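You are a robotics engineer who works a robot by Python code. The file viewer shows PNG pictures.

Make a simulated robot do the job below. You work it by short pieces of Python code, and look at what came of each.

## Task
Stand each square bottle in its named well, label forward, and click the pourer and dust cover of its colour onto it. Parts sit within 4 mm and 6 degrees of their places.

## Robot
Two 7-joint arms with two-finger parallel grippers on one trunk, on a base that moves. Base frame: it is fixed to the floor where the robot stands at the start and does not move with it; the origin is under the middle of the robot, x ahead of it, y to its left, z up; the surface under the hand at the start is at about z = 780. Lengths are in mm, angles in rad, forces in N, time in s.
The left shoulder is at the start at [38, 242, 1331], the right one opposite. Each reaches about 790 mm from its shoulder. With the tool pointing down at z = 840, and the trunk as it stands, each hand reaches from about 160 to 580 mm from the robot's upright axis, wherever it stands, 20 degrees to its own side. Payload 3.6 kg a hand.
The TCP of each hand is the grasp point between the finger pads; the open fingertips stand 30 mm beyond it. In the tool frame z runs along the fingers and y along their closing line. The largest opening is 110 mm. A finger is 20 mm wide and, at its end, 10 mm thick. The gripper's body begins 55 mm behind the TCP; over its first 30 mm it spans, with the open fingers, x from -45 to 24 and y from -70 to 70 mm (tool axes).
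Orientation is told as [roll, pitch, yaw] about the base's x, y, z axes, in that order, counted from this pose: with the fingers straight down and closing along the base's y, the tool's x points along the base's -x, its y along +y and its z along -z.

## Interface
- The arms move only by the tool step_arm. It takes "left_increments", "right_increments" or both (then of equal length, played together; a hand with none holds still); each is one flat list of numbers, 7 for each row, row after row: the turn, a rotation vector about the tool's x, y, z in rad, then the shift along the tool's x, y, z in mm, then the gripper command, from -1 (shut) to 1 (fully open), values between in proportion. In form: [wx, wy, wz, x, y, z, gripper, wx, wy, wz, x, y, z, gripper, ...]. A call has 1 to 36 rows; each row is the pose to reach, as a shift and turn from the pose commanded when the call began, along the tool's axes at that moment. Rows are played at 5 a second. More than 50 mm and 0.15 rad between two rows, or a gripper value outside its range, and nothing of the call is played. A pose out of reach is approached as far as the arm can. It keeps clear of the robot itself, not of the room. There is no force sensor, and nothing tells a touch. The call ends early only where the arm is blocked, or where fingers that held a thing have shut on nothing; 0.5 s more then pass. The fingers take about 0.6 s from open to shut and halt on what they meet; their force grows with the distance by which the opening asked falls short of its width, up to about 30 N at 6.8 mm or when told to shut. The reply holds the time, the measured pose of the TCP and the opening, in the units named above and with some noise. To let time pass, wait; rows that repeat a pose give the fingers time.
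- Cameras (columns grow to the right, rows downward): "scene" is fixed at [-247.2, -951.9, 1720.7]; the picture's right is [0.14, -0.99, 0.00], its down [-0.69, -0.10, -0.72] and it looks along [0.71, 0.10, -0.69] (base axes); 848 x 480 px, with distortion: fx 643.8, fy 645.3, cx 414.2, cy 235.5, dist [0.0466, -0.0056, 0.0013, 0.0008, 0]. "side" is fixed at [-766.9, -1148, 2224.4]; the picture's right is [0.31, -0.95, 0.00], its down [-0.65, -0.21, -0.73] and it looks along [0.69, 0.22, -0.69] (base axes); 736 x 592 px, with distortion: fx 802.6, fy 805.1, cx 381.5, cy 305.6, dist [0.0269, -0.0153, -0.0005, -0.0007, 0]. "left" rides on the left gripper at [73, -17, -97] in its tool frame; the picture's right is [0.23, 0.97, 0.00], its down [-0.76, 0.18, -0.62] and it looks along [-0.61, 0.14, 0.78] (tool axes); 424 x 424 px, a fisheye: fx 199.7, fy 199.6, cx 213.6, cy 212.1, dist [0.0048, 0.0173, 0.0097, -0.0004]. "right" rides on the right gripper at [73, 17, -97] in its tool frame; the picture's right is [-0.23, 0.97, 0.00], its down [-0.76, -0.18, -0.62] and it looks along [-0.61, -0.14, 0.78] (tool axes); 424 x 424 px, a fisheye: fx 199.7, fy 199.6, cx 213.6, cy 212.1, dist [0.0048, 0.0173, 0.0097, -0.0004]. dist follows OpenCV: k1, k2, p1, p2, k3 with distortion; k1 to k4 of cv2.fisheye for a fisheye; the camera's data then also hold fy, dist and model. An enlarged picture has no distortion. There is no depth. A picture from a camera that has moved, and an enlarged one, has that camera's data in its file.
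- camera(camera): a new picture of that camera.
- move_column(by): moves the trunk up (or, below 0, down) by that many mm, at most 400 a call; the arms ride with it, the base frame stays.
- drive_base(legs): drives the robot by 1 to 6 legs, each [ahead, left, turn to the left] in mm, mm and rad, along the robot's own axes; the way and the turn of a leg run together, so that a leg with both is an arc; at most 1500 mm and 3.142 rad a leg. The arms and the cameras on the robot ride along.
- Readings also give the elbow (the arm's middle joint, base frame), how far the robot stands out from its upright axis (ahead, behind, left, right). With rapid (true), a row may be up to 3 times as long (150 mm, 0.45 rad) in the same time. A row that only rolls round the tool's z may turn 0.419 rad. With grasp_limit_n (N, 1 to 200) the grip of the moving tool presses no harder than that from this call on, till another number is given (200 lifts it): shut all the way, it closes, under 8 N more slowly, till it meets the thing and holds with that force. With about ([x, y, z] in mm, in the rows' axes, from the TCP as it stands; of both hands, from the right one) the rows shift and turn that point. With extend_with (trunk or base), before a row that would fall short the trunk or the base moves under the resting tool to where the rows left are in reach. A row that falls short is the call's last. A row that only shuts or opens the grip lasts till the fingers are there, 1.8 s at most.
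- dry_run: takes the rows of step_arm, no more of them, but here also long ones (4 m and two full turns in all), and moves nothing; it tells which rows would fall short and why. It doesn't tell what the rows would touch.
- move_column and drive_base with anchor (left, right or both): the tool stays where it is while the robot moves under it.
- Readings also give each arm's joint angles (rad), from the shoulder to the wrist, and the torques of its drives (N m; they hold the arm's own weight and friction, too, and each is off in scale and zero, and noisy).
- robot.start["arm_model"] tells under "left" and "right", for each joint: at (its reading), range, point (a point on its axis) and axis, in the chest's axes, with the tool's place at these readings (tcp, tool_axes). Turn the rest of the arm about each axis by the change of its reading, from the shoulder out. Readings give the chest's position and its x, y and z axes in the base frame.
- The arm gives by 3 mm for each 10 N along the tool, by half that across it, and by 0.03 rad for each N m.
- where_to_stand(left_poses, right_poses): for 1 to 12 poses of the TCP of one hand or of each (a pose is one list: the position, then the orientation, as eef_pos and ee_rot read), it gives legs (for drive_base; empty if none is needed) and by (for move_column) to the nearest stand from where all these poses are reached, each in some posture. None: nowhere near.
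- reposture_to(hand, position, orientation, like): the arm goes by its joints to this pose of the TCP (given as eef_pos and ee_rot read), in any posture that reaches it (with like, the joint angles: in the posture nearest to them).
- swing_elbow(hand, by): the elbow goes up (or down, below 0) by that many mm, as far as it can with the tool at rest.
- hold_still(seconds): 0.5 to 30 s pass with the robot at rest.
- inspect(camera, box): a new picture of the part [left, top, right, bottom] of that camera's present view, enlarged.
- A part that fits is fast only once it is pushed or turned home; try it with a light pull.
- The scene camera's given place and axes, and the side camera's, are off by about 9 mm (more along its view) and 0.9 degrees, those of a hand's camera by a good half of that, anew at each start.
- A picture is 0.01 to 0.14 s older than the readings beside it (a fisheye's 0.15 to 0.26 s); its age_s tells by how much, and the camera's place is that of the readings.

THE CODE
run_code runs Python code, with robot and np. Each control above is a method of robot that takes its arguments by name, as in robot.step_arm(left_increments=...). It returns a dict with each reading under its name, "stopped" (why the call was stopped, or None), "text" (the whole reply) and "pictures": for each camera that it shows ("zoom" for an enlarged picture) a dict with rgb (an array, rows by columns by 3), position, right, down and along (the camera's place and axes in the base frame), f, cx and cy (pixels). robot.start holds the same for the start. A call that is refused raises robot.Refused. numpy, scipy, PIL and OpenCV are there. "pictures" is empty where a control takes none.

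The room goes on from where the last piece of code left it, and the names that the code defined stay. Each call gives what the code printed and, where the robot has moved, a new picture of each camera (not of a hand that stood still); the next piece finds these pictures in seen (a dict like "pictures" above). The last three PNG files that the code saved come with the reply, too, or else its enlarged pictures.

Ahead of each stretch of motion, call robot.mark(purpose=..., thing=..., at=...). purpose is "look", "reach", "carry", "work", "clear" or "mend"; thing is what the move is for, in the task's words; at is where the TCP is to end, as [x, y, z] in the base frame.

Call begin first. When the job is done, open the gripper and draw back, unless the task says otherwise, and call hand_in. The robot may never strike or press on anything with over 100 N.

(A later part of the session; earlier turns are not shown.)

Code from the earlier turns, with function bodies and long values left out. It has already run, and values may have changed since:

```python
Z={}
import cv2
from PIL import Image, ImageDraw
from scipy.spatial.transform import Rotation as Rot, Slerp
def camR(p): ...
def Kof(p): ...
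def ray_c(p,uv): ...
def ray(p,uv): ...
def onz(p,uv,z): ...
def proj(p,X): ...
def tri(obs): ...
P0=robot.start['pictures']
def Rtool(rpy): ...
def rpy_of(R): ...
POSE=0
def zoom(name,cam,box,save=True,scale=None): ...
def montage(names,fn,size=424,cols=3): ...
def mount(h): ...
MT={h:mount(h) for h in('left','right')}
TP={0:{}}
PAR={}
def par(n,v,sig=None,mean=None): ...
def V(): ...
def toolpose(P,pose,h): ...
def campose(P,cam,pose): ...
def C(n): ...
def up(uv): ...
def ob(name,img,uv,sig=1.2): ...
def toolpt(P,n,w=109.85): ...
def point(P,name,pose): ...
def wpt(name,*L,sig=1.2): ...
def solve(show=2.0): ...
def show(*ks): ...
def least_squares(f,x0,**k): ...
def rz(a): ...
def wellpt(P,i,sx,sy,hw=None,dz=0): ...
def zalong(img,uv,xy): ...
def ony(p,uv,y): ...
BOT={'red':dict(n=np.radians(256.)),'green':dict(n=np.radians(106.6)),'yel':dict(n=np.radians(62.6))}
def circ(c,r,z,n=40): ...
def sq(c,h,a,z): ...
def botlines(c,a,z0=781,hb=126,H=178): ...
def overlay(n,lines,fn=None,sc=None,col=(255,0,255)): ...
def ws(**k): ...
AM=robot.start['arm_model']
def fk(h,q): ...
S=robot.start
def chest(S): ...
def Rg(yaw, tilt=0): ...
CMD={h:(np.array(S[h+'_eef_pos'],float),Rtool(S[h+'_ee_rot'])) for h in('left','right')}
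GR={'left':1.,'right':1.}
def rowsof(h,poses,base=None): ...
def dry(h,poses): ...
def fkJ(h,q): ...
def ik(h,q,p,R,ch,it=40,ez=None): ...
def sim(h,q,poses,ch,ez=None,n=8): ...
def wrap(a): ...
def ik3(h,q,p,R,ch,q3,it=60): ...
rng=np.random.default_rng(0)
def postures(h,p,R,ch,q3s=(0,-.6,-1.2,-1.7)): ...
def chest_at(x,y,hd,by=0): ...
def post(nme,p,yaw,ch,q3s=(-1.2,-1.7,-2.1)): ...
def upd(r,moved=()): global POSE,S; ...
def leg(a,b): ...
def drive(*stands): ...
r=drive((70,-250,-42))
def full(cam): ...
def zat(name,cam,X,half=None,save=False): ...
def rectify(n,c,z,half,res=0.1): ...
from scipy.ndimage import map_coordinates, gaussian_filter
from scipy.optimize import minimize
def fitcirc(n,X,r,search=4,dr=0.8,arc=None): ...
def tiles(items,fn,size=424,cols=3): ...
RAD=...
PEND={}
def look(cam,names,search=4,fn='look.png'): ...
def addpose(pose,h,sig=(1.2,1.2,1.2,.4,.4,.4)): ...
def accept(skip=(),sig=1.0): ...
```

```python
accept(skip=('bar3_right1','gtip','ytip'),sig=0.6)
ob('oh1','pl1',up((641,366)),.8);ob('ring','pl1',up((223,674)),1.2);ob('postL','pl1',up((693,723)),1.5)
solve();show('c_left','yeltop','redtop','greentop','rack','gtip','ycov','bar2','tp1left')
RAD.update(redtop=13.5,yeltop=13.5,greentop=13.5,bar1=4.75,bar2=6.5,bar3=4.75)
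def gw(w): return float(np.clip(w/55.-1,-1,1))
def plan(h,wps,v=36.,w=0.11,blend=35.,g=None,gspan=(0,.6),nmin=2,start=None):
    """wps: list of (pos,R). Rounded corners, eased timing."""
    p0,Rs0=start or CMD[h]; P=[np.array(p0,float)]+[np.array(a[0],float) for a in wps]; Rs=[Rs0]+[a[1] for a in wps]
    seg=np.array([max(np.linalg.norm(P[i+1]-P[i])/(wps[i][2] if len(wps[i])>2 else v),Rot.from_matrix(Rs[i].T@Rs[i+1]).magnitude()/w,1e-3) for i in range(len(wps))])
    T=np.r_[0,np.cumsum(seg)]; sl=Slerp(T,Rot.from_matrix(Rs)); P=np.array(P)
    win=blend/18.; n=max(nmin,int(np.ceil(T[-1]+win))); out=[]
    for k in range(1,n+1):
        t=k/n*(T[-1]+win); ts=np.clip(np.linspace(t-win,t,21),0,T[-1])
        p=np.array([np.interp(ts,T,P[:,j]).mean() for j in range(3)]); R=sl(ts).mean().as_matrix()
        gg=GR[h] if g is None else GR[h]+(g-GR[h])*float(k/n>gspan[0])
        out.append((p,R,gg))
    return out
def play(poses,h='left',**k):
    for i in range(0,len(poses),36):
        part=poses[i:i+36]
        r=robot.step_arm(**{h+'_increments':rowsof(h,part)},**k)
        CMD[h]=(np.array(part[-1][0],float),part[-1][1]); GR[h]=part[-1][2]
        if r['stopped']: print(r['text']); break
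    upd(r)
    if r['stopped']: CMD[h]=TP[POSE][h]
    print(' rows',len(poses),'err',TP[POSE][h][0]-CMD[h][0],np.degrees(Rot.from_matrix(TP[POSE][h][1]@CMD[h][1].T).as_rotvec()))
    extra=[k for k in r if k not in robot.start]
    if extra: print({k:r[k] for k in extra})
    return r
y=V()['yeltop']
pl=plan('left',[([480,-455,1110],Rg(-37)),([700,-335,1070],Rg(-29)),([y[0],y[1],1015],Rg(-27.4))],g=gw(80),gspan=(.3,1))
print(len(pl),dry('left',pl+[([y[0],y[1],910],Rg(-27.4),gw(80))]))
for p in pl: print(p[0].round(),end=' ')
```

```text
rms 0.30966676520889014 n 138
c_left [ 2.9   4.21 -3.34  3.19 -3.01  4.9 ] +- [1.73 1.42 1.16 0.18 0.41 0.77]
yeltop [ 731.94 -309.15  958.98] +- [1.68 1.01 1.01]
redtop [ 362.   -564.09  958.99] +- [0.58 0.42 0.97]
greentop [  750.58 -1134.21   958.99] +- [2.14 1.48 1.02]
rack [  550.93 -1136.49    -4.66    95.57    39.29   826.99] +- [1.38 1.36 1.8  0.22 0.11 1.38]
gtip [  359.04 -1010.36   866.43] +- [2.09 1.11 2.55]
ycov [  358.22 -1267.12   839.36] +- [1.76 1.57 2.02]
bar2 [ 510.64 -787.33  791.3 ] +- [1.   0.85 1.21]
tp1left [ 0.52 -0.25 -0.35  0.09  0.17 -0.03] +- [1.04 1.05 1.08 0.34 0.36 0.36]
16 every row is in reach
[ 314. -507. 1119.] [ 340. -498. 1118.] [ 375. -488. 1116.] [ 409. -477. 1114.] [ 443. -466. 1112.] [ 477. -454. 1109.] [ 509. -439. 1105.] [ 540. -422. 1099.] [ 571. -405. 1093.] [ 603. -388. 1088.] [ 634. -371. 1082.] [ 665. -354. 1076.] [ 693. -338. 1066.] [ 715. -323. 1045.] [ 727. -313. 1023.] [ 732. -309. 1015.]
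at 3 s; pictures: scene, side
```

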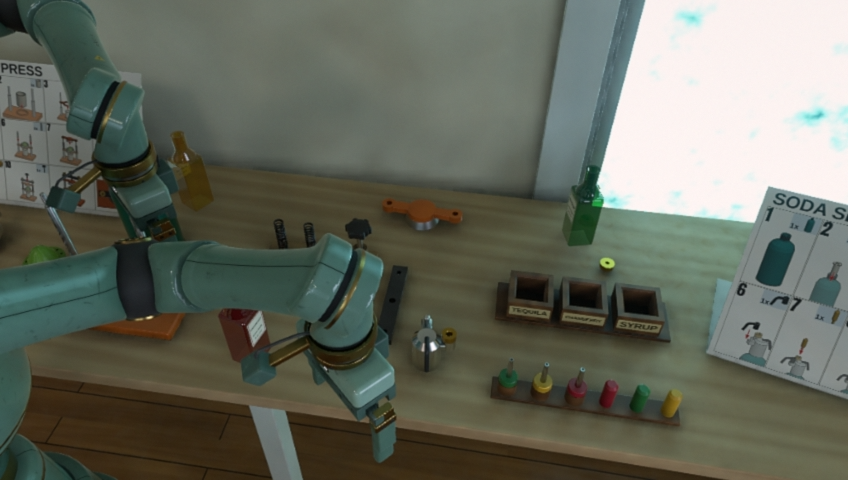

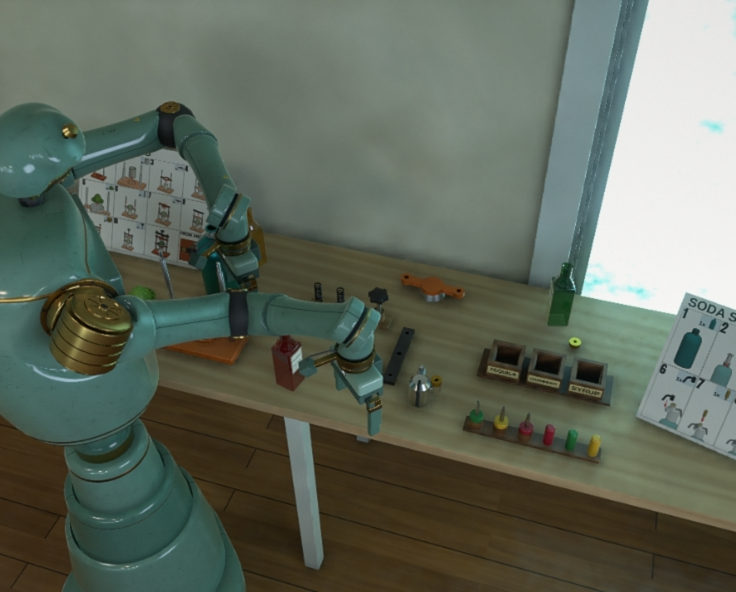

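```python
robot.mark(purpose='reach',thing='tequila bottle',at=[732,-309,910])
r=play(pl)
look('left',['yeltop'],search=5)
n=zat('yb','left',V()['yeltop']-[0,0,60],half=50); overlay(n,botlines(V()['yeltop'],BOT['yel']['n'],z0=780,hb=122,H=179))
zat('ys','scene',V()['yeltop']+[0,0,60],half=75,save=True)
```

```text
stopped None | t 6.5 pose 2 
 L [731.3, -308.0, 1014.4] [  0.06  -0.17 -27.62] w 79.8 
 q [1.326, 0.88, -1.496, 1.187, 1.937, -1.625, 1.058] elbow [566.6, -75.5, 1268.7] 
 tau [14.77, 3.16, 7.62, 1.25, -0.11, 0.21, -0.02] 
 R [110.5, -819.4, 1097.1] base [66.8, -246.7, -0.745] chest [83.0, -263.6, 1331.3]
 rows 16 err [-0.64  1.15 -0.6 ] [-0.03 -0.18 -0.22]
{"left joints allow a turn about the tool's z of": [4.014, -1.92]}
yeltop_left2 shift [-3.97 -1.  ] r 13.53
at 7 s; pictures: scene, left, side, look.png, ov_yb.png, ys.png
```

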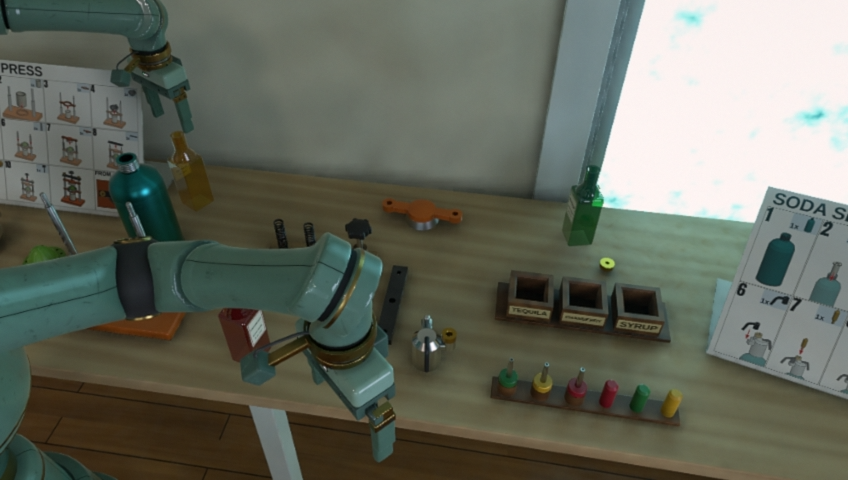

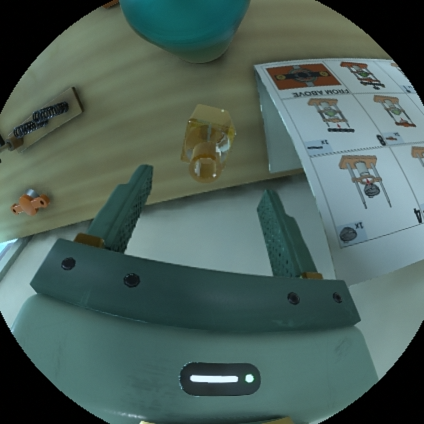

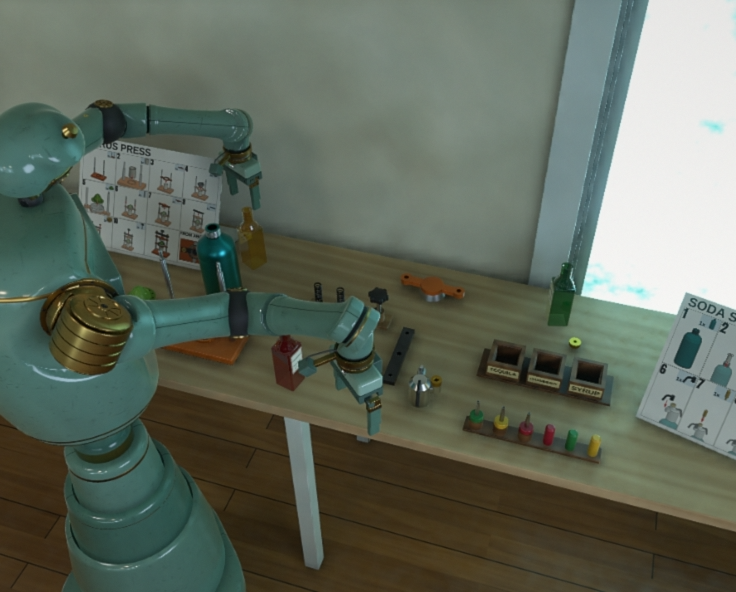

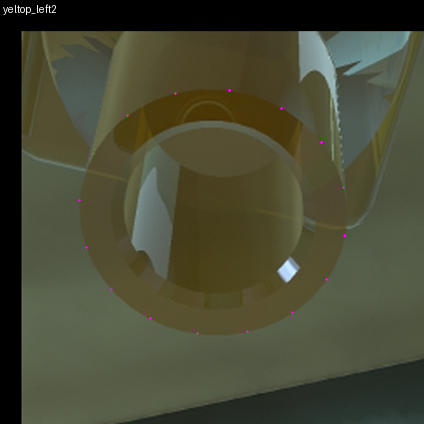

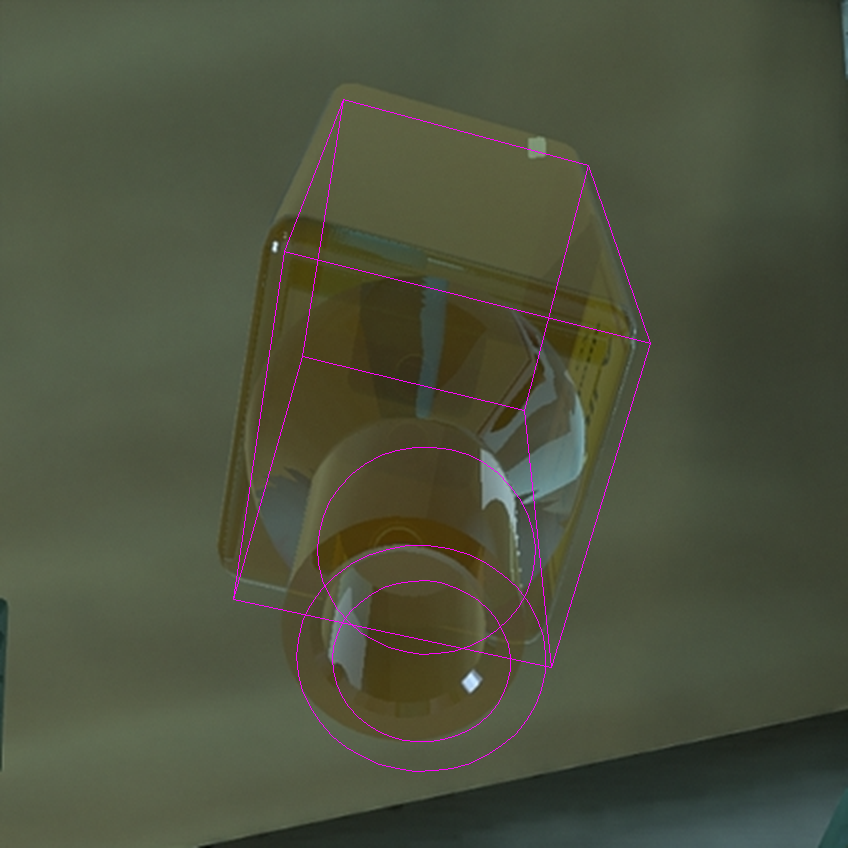

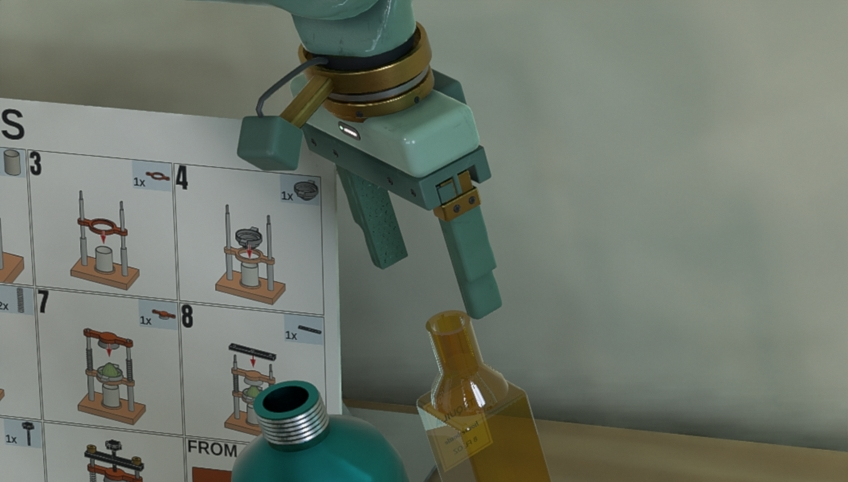

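```python
accept(sig=0.8)
look('left',['oh3','oh4'],search=7)
t,R=TP[POSE]['left']
for cam in('scene','side'):
    n=zat('g2'+cam,cam,t+R@[20,0,-40],half=40)
    overlay(n,[np.array([point(V(),'left:'+k,POSE)+dd for dd in([0,0,0],[0,0,4])]) for k in('s1','s2','s3','s4','led','f2n:79.8','f2f:79.8')],sc=1.5)
```

```text
oh3_left2 shift [-3.33 -0.64] r 6.57
oh4_left2 shift [-3.13 -0.54] r 6.55
at 7 s; pictures: look.png, ov_g2scene.png, ov_g2side.png
```

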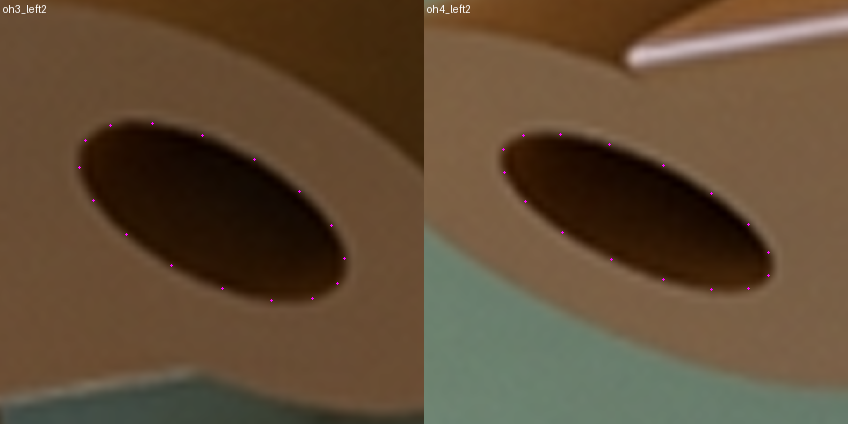

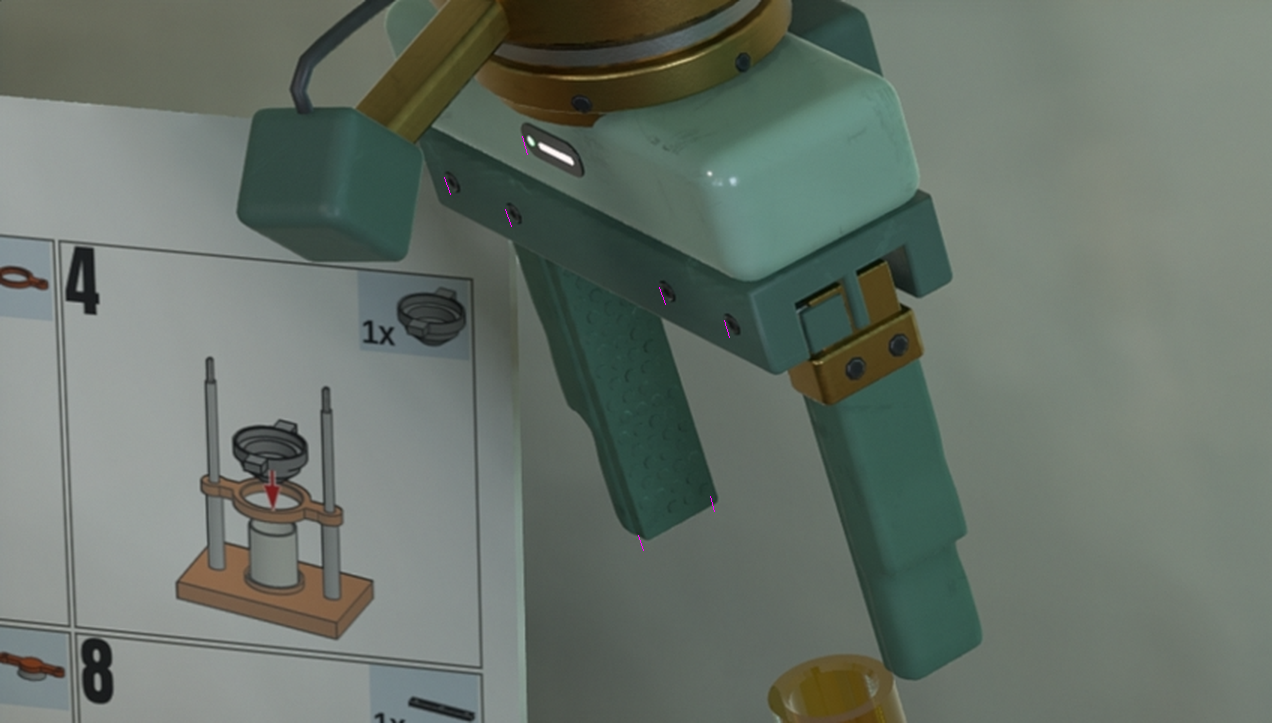

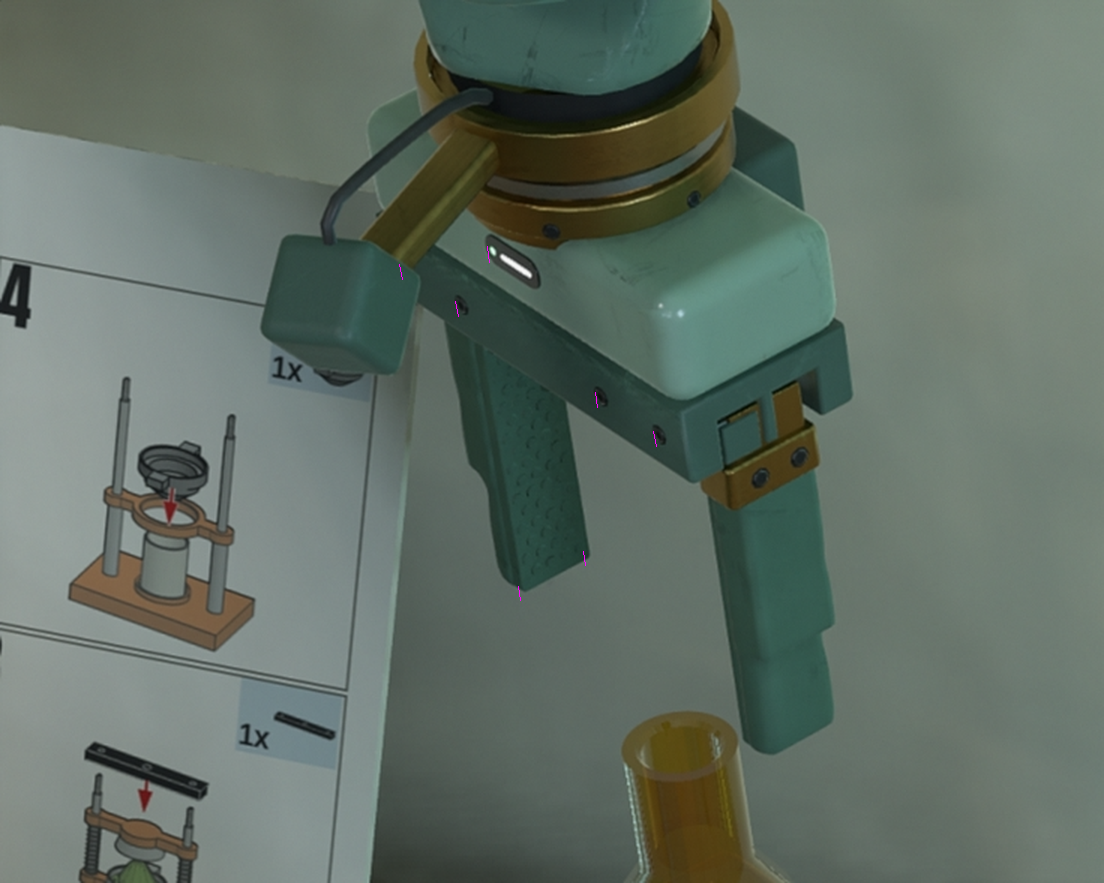

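```python
accept(sig=0.6)
def dn(uv,s): return ((uv[0]+.5)/s-.5,(uv[1]+.5)/s-.5)
for k,uv in zip(['s1','s2','s3','s4','led'],[(731.5,325.5),(667,293),(513.5,215),(451.5,183.5),(530,141)]): ob('left:'+k,'g2scene',dn(uv,1.5),.8)
for k,uv in zip(['s1','s2','s3','led'],[(659,436.5),(600,398),(460.5,307),(492.5,251)]): ob('left:'+k,'g2side',dn(uv,1.5),.8)
STAND={}
def toolpose(P,pose,h):
    t,R=TP[pose][h]; k='tp%s%s'%(pose,h)
    if k in P: t,R=t+P[k][3:],cv2.Rodrigues(P[k][:3]*1e-3)[0]@R
    st=[s for s in STAND if s<=pose]
    if st:
        s=max(st); dx=P['st%d'%s]; c=STAND[s]; Rz=cv2.Rodrigues(np.array([0,0,dx[2]*1e-3]))[0]
        t,R=c+Rz@(t-c)+[dx[0],dx[1],0],Rz@R
    return t,R
def newstand(pose,xy,sig=2.): STAND[pose]=np.array([xy[0],xy[1],0.]); par('st%d'%pose,np.zeros(3),sig)
newstand(1,(67,-247)); addpose(0,'left');addpose(0,'right')
solve();show('c_left','c_right','st1','yeltop','redtop','greentop','rack','gtip','ycov','bar2','tp0left','tp0right','tp1left','tp2left','fing')
```

```text
rms 0.30447494738622605 n 150
c_left [ 4.12  3.46 -3.66  3.21 -2.9   5.16] +- [1.6  1.25 1.05 0.16 0.4  0.78]
c_right [ 5.67  3.41  6.32  2.19  1.84 -1.94] +- [1.78 1.46 1.11 0.18 0.41 0.78]
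st1 [1.42 1.03 0.12] +- [0.67 0.88 1.37]
yeltop [ 729.47 -309.21  959.25] +- [0.84 0.75 0.9 ]
redtop [ 362.57 -563.09  959.24] +- [0.76 0.66 0.91]
greentop [  749.38 -1130.4    959.24] +- [1.94 1.62 0.96]
rack [  550.53 -1132.94    -3.25    95.13    39.09   828.1 ] +- [1.45 1.5  1.97 0.21 0.1  1.39]
gtip [  360.   -1007.69   866.92] +- [2.12 1.24 2.38]
ycov [  359.26 -1263.37   840.28] +- [1.92 1.65 1.96]
bar2 [ 510.13 -785.38  792.4 ] +- [1.   0.99 1.23]
tp0left [ 0.19 -0.17  0.16  0.06  0.07  0.01] +- [1.15 1.14 1.16 0.38 0.39 0.39]
tp0right [-0.28  0.37 -0.03 -0.12 -0.1  -0.14] +- [0.98 1.09 1.07 0.37 0.38 0.34]
tp1left [ 0.03  0.47 -0.07 -0.23  0.09 -0.09] +- [0.99 1.03 1.   0.36 0.36 0.36]
tp2left [ 0.06  0.02  0.18  0.18 -0.1   0.16] +- [0.99 1.11 1.04 0.38 0.37 0.35]
fing [ 9.57  0.72 29.64] +- [0.15 0.28 0.49]
at 7 s; pictures: none, as the robot has not moved
```

```python
def cp(X):
    s=max(STAND); dx=V()['st%d'%s]; c=STAND[s]
    return c+rz(-dx[2]*1e-3)@(np.array(X,float)-c-[dx[0],dx[1],0])
a,b=onz(C('yb'),up((356,84)),781),onz(C('yb'),up((566,142)),781); print(np.degrees(np.arctan2(*(b-a)[1::-1])))
a,b=onz(C('yb'),up((232,578)),902),onz(C('yb'),up((520,643)),902); print(np.degrees(np.arctan2(*(b-a)[1::-1])))
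y=cp(V()['yeltop']); print(y)
YAW=-28.3
tgt=np.array([y[0]+.4,y[1]-.7,910.5])
pl=plan('left',[([tgt[0],tgt[1],960],Rg(YAW),30),(tgt,Rg(YAW),20)])
pl.append((tgt,Rg(YAW),-1))
robot.mark(purpose='reach',thing='tequila bottle',at=[float(x) for x in tgt])
r=play(pl)
zoom('held','left',[110,110,320,320]);
```

```text
62.30108514717744
62.09641585101364
[ 728.05 -310.32  959.25]
stopped None | t 9.8 pose 3 
 L [728.0, -308.5, 910.6] [  0.06   0.06 -28.48] w 51.5 
 q [1.136, 0.733, -1.471, 0.935, 1.806, -1.391, 0.855] elbow [551.9, -109.5, 1216.2] 
 tau [16.18, 4.22, 7.1, 0.95, 0.08, 0.04, -0.11] 
 R [110.8, -819.3, 1097.0] base [66.9, -246.7, -0.745] chest [83.5, -263.6, 1331.3]
 rows 8 err [-0.45  2.52  0.1 ] [ 0.08  0.02 -0.18]
{"left joints allow a turn about the tool's z of": [3.84, -2.094]}
at 10 s; pictures: scene, left, side, held.png
```

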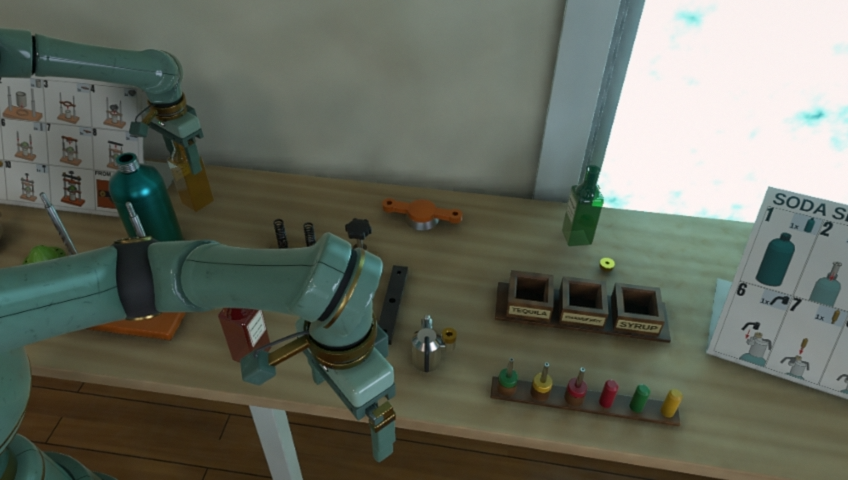

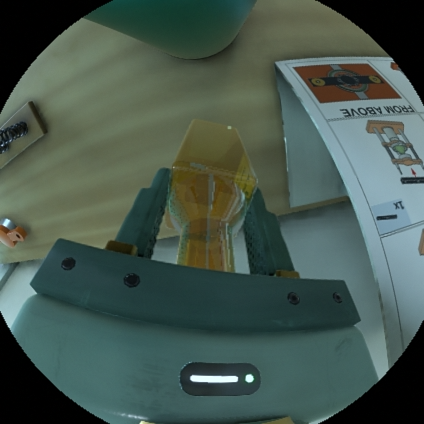

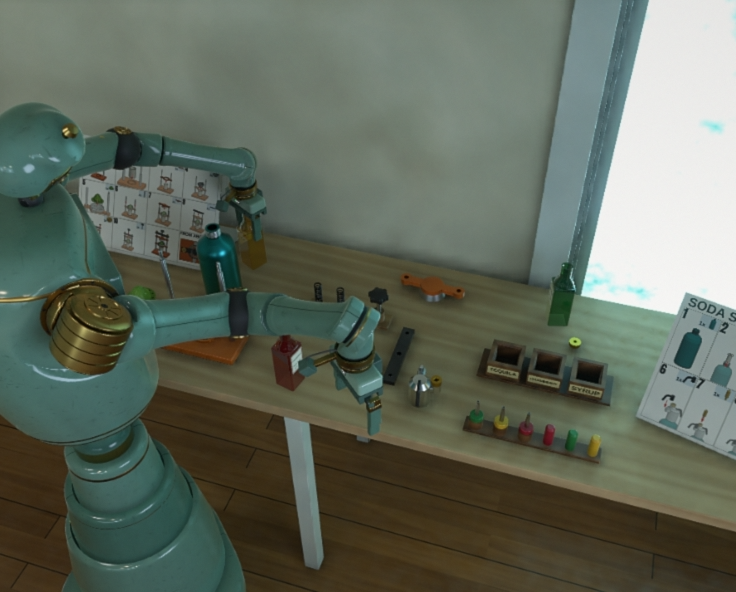

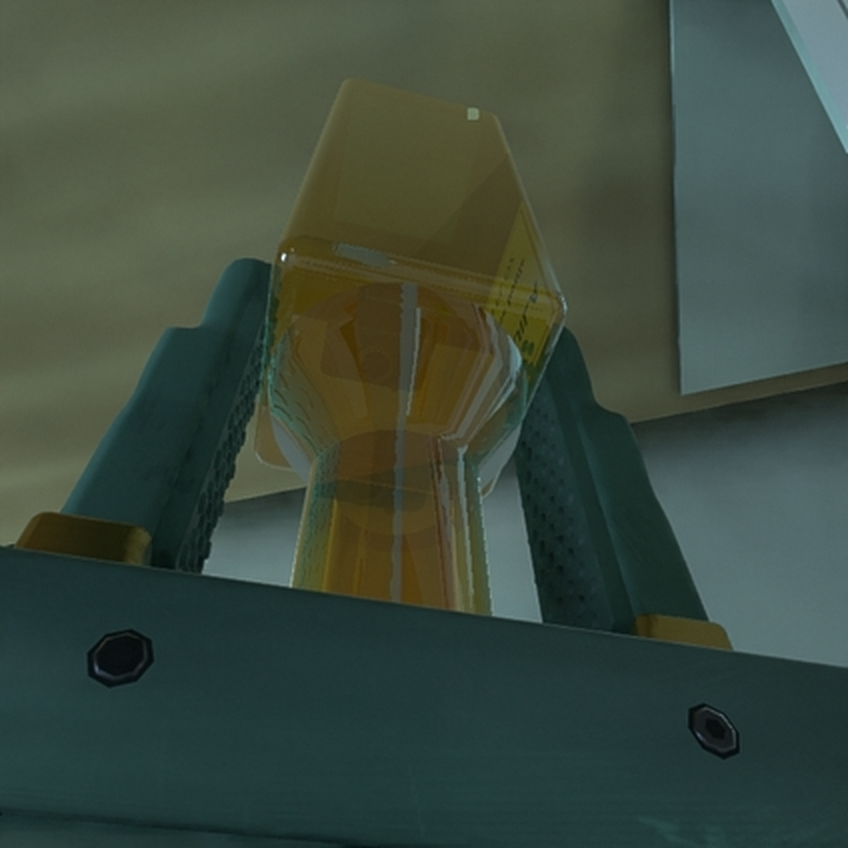

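```python
p0=CMD['left'][0]
pl=plan('left',[(p0+[0,-3,50],Rg(YAW),25),([715,-390,1010],Rg(-20)),([640,-455,1030],Rg(15)),([556,-461,1030],Rg(47.6))],w=0.125)
robot.mark(purpose='carry',thing='tequila bottle',at=[550,-1038,916])
print(dry('left',pl))
r=play(pl)
Z['r1']=dict(robot.camera(camera='right')['pictures']['right'],cam='right',pose=POSE)
for uv in [(55,62),(90,230),(145,250),(20,215)]: print(uv,onz(C('r1'),uv,0))
zoom('far','left',[0,150,90,300]);zoom('far2','right',[0,200,200,400]);
```

```text
every row is in reach
stopped None | t 13.3 pose 4 
 L [555.4, -459.8, 1031.0] [ 0.11  0.11 47.38] w 51.5 
 q [1.496, 0.567, -1.731, 1.497, 1.955, -1.595, 2.991] elbow [560.6, -178.1, 1286.4] 
 tau [16.34, 0.69, 9.37, 0.86, -0.07, 0.21, -0.1] 
 R [110.5, -819.5, 1097.0] base [66.8, -246.7, -0.745] chest [83.1, -263.7, 1331.4]
 rows 16 err [-0.6  1.2  1. ] [-0.01  0.16 -0.22]
{"left joints allow a turn about the tool's z of": [6.109, 0.0]}
(55, 62) [ -886.69 -1098.76     0.  ]
(90, 230) [ -242.53 -2367.27     0.  ]
(145, 250) [  324.85 -2278.13     0.  ]
(20, 215) [-1135.8  -2758.35     0.  ]
at 13 s; pictures: scene, left, side, far.png, far2.png
```

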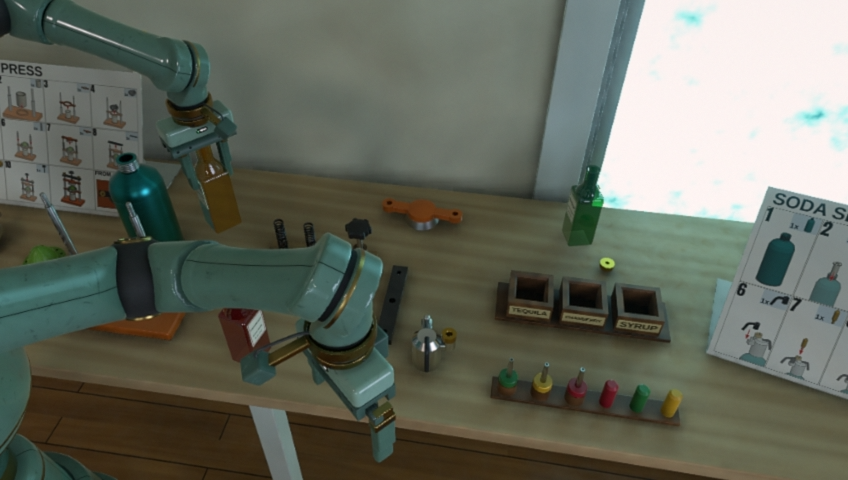

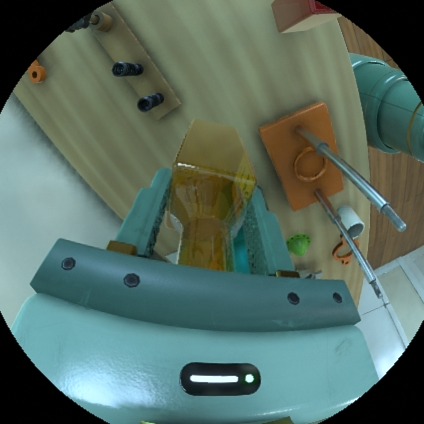

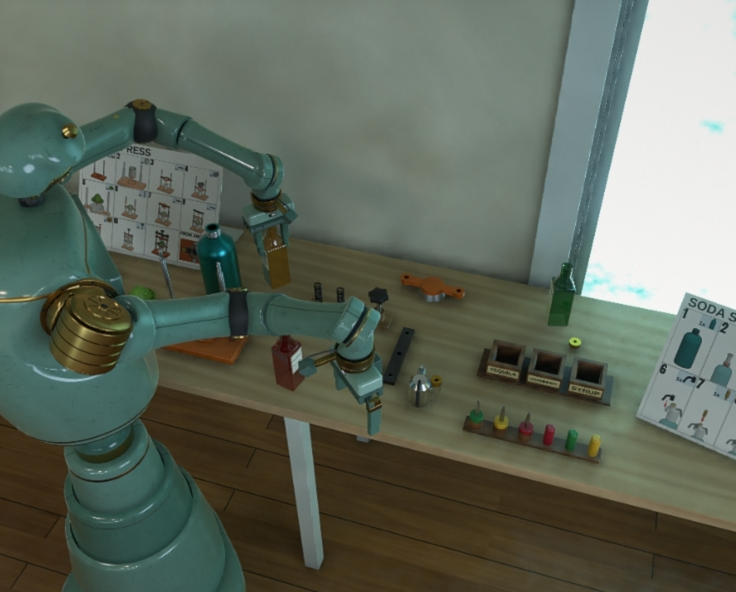

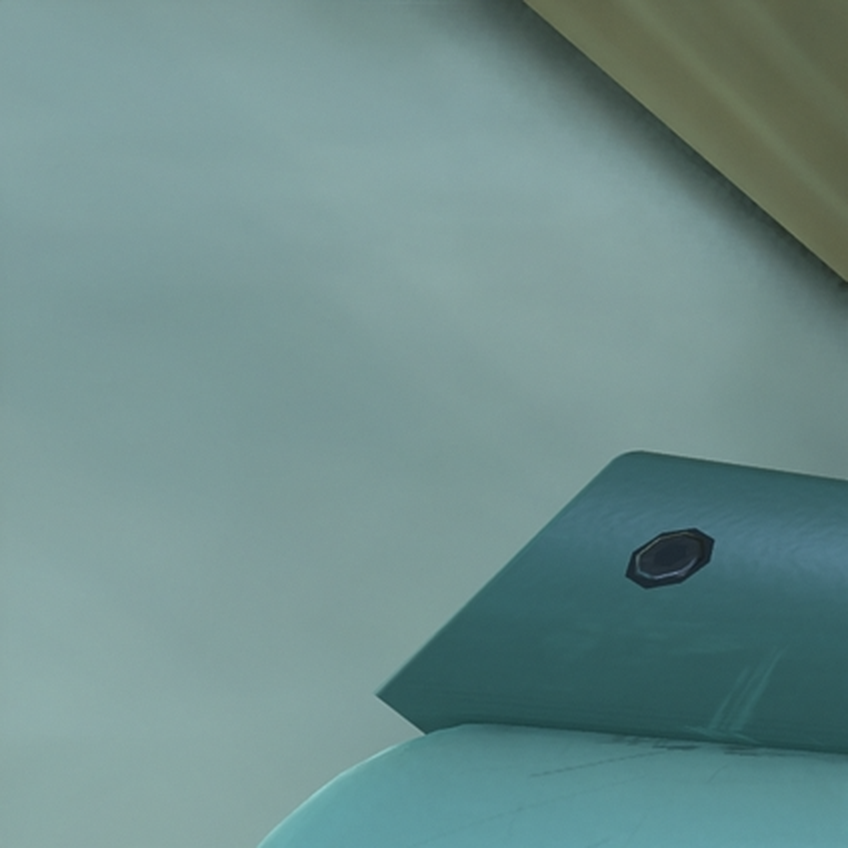

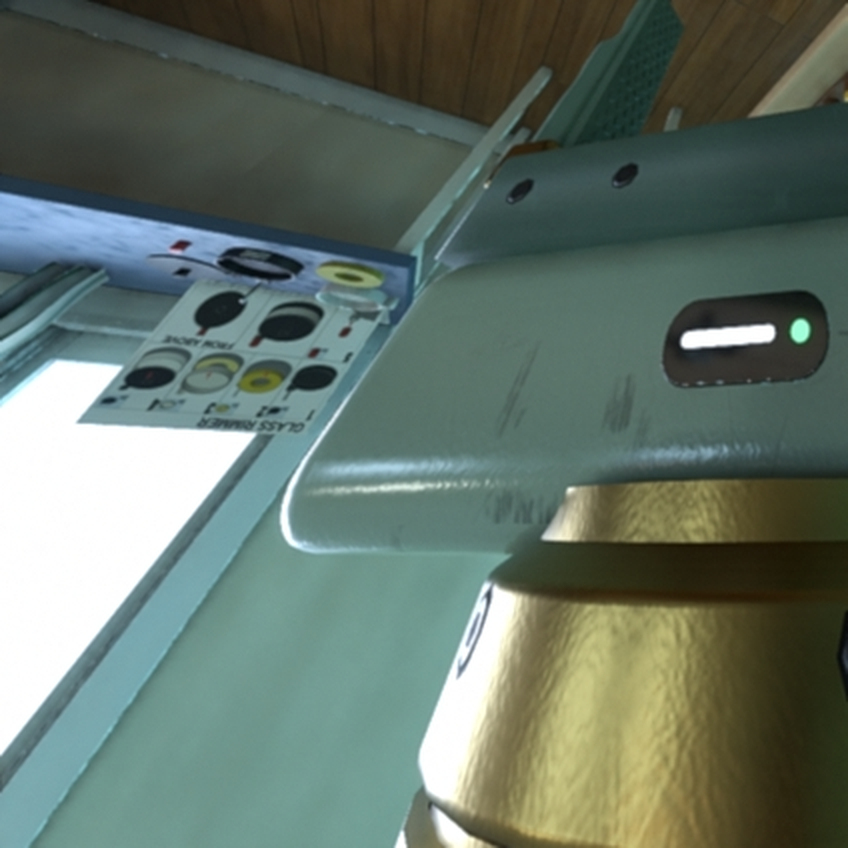

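```python
def intool(lines,pose=None):
    t,R=toolpose(V(),POSE if pose is None else pose,'left'); return [t+np.array(l)@R.T for l in lines]
def heldlines(dx=0,dy=0,zb=130,hw=25.3):
    L=[sq((dx,dy),hw,0,zb),sq((dx,dy),hw,0,zb-122)]
    L+=[np.array([L[0][i],L[1][i]]) for i in range(4)]+[circ((dx,dy),13.5,zb-149)]
    return L
t,R=TP[POSE]['left']
zoom('h4','left',[150,100,280,230],save=False); overlay('h4',intool(heldlines()))
for cam in('scene','side'):
    n=zat('h4'+cam,cam,t+R@[0,0,60],half=45); overlay(n,intool(heldlines()),sc=1.5)
zoom('pourers_s','side',[460,395,550,450],save=False);zoom('covers_s','side',[530,415,610,465],save=False);
```

```text
at 13 s; pictures: ov_h4.png, ov_h4scene.png, ov_h4side.png
```

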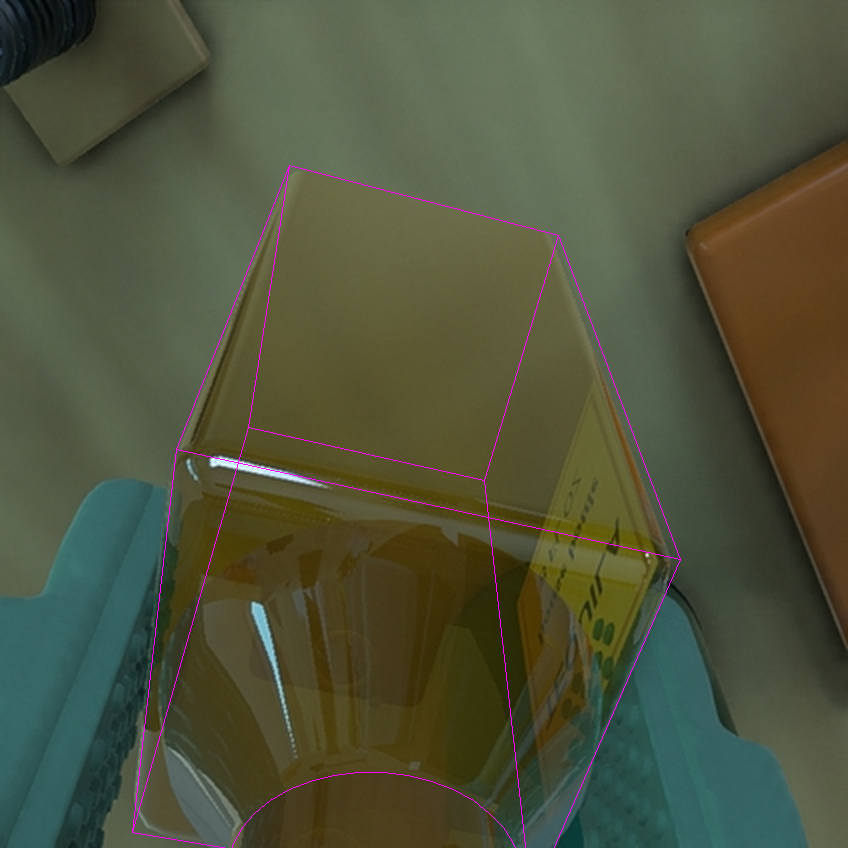

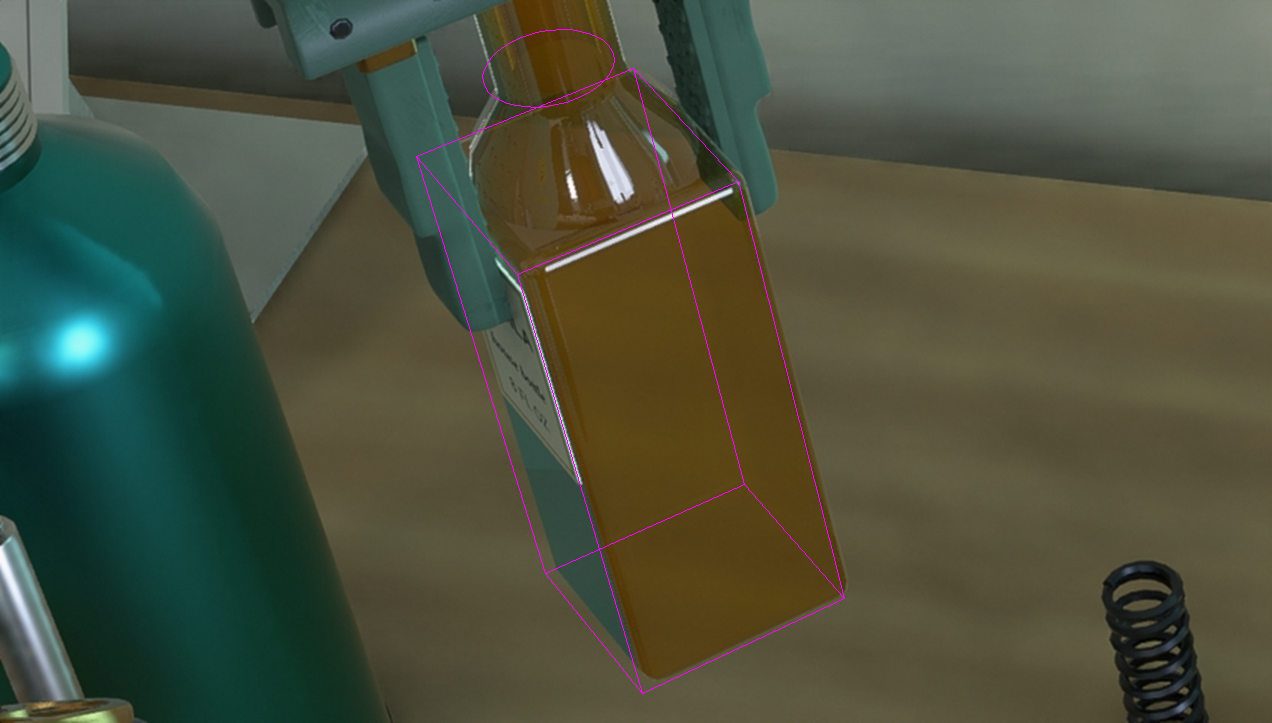

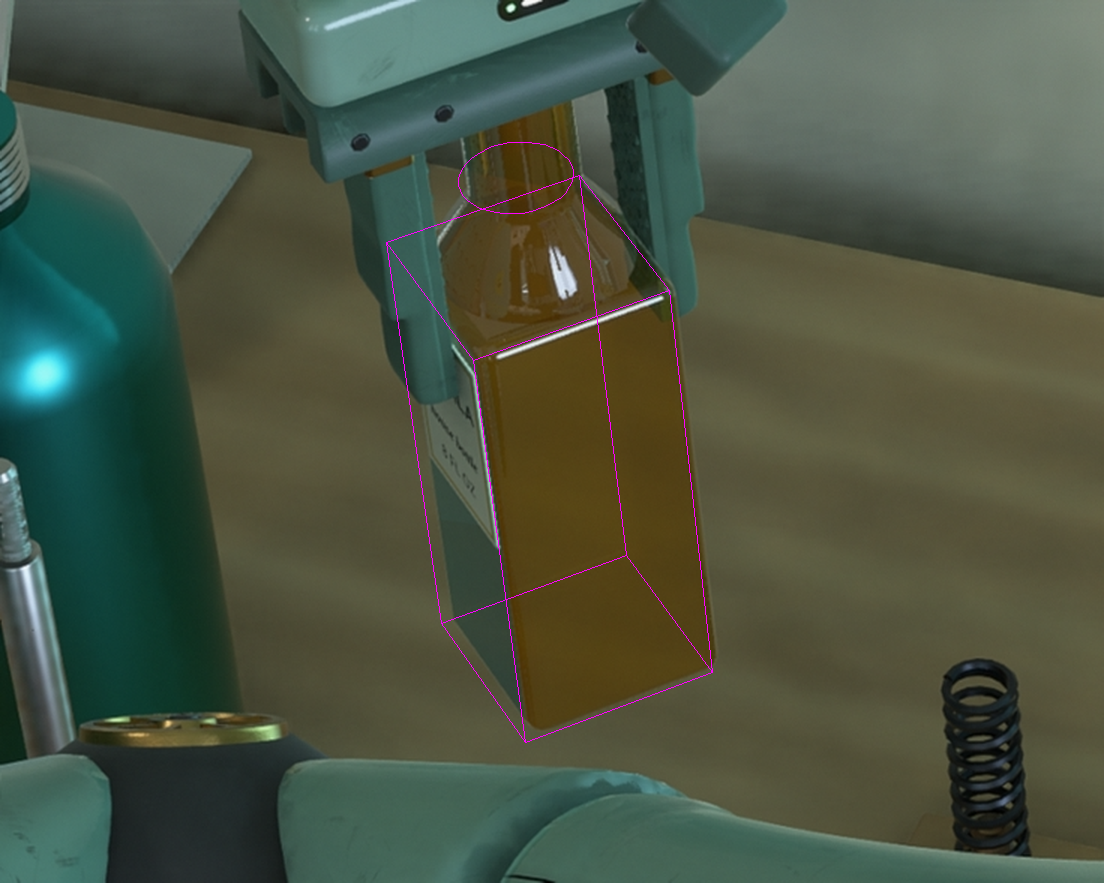

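```python
ob('left:s4','h4scene',dn((341,28),1.5),.8)
for k,uv in (('s4',(360.5,142)),('s3',(444,113)),('led',(511,7.5))): ob('left:'+k,'h4side',dn(uv,1.5),.8)
addpose(4,'left'); solve(); show('st1','rack','tp4left','c_left')
w0=cp(wellpt(V(),0,0,0)); b=S['robot x, y, heading']; t,R=TP[POSE]['left']
dth=np.radians(90.3)-S['left_ee_rot'][2]; rel=rz(dth)@(t-[b[0],b[1],0]); st=(w0[0]-rel[0],w0[1]-rel[1],np.degrees(b[2]+dth)); print(w0,st)
robot.mark(purpose='carry',thing='tequila bottle',at=[float(w0[0]),float(w0[1]),916])
r=drive(st); newstand(POSE,st,3.)
```

```text
rms 0.3137290302160156 n 154
st1 [1.49 0.36 0.48] +- [0.64 0.82 1.35]
rack [  550.35 -1132.62    -2.87    95.11    39.08   829.18] +- [1.44 1.47 1.95 0.21 0.1  1.29]
tp4left [ 0.26  0.1   0.14  0.21 -0.42 -0.05] +- [1.19 1.18 1.19 0.35 0.35 0.32]
c_left [ 3.8   3.19 -3.78  3.38 -2.91  4.3 ] +- [1.57 1.23 1.04 0.14 0.39 0.68]
[  548.75 -1038.1    829.18] (np.float64(45.823355504688266), np.float64(-1214.7391216800524), np.float64(0.23103460543458482))
stopped None | t 18.8 pose 5 
 L [551.8, -1045.3, 1030.6] [-0.17  0.11 90.07] w 51.5 
 q [1.496, 0.567, -1.733, 1.503, 1.95, -1.593, 2.997] elbow [365.3, -835.0, 1290.1] 
 tau [17.29, 0.0, 9.28, 0.79, -0.02, 0.07, -0.04] 
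 R [468.2, -1610.6, 1095.6] base [51.8, -1216.4, 0.006] chest [70.3, -1220.5, 1330.5]
[[338.80602719915936, -931.5801911388141, 0.7490323145508795]] [556.0, 320.0, 455.0, 461.0]
at 19 s; pictures: scene, right, left, side
```

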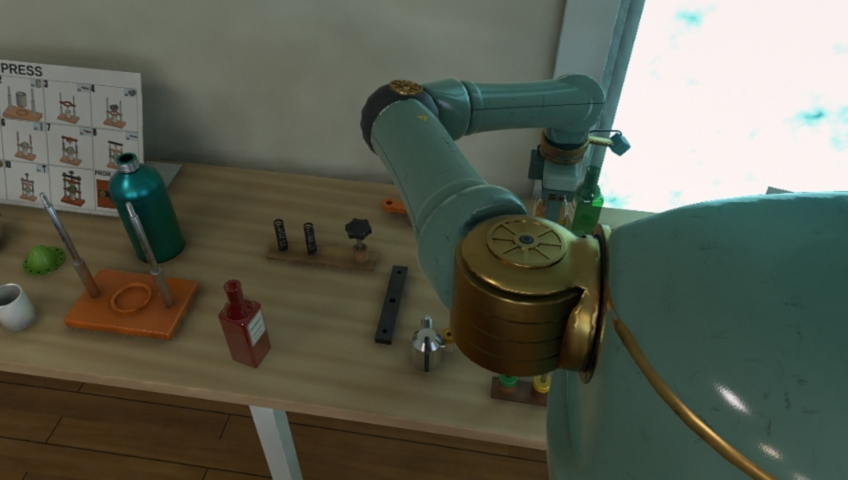

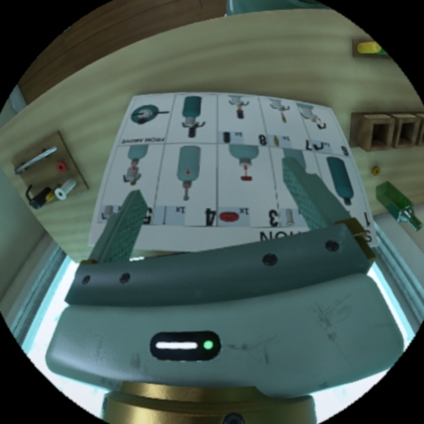

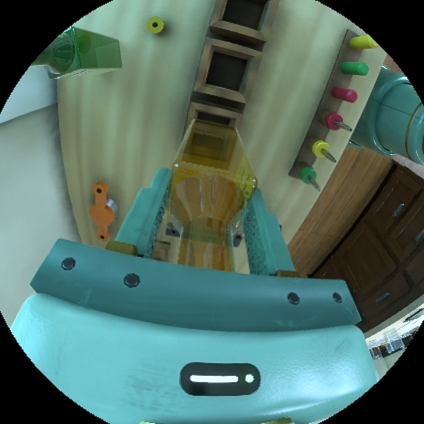

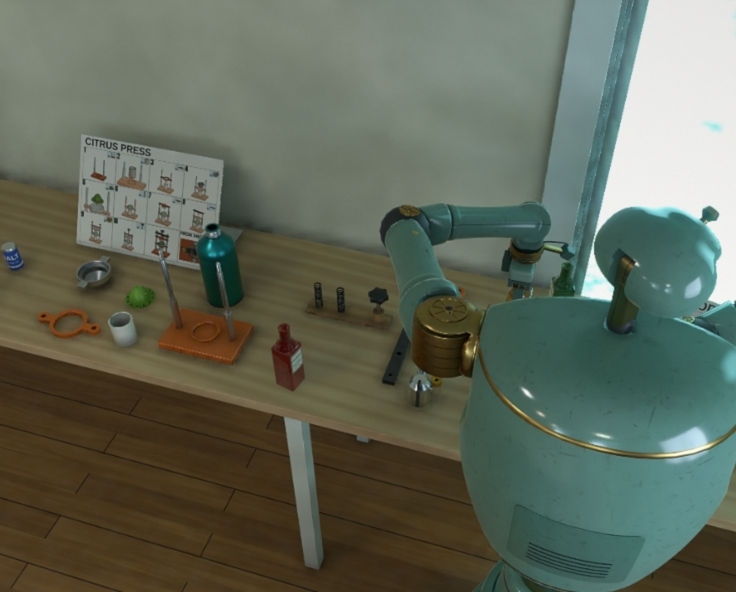

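```python
RAD.update(oh3=6.55,oh4=6.55)
look('left',['washer','oh3','oh4','gtip','ytip','rtip','rcov','gcov'],search=7)
def welllines(ids=(0,1,2)):
    P=V(); L=[]
    for i in ids:
        for hw,dz in((None,0),(30,0),(27.2,-4)): L.append(np.array([wellpt(P,i,sx,sy,hw,dz) for sx,sy in[(1,1),(1,-1),(-1,-1),(-1,1),(1,1)]]))
    return L
zoom('w5','left',[165,20,285,140],save=False); overlay('w5',welllines(),sc=3)
zoom('w5r','right',[345,100,424,180],save=False); overlay('w5r',welllines(),sc=2)
```

```text
washer_left5 shift [-0.56 -2.27] r 4.24
oh3_left5 shift [ 0.17 -3.93] r 6.54
oh4_left5 shift [ 0.2 -3.3] r 6.57
gtip_left5 shift [ 0.74 -1.75] r 2.15
ytip_left5 shift [ 0.78 -1.72] r 2.15
rtip_left5 shift [ 0.55 -1.78] r 2.16
rcov_left5 shift [ 1.1  -1.68] r 7.02
gcov_left5 shift [ 0.95 -1.55] r 7.06
at 19 s; pictures: look.png, ov_w5.png, ov_w5r.png
```

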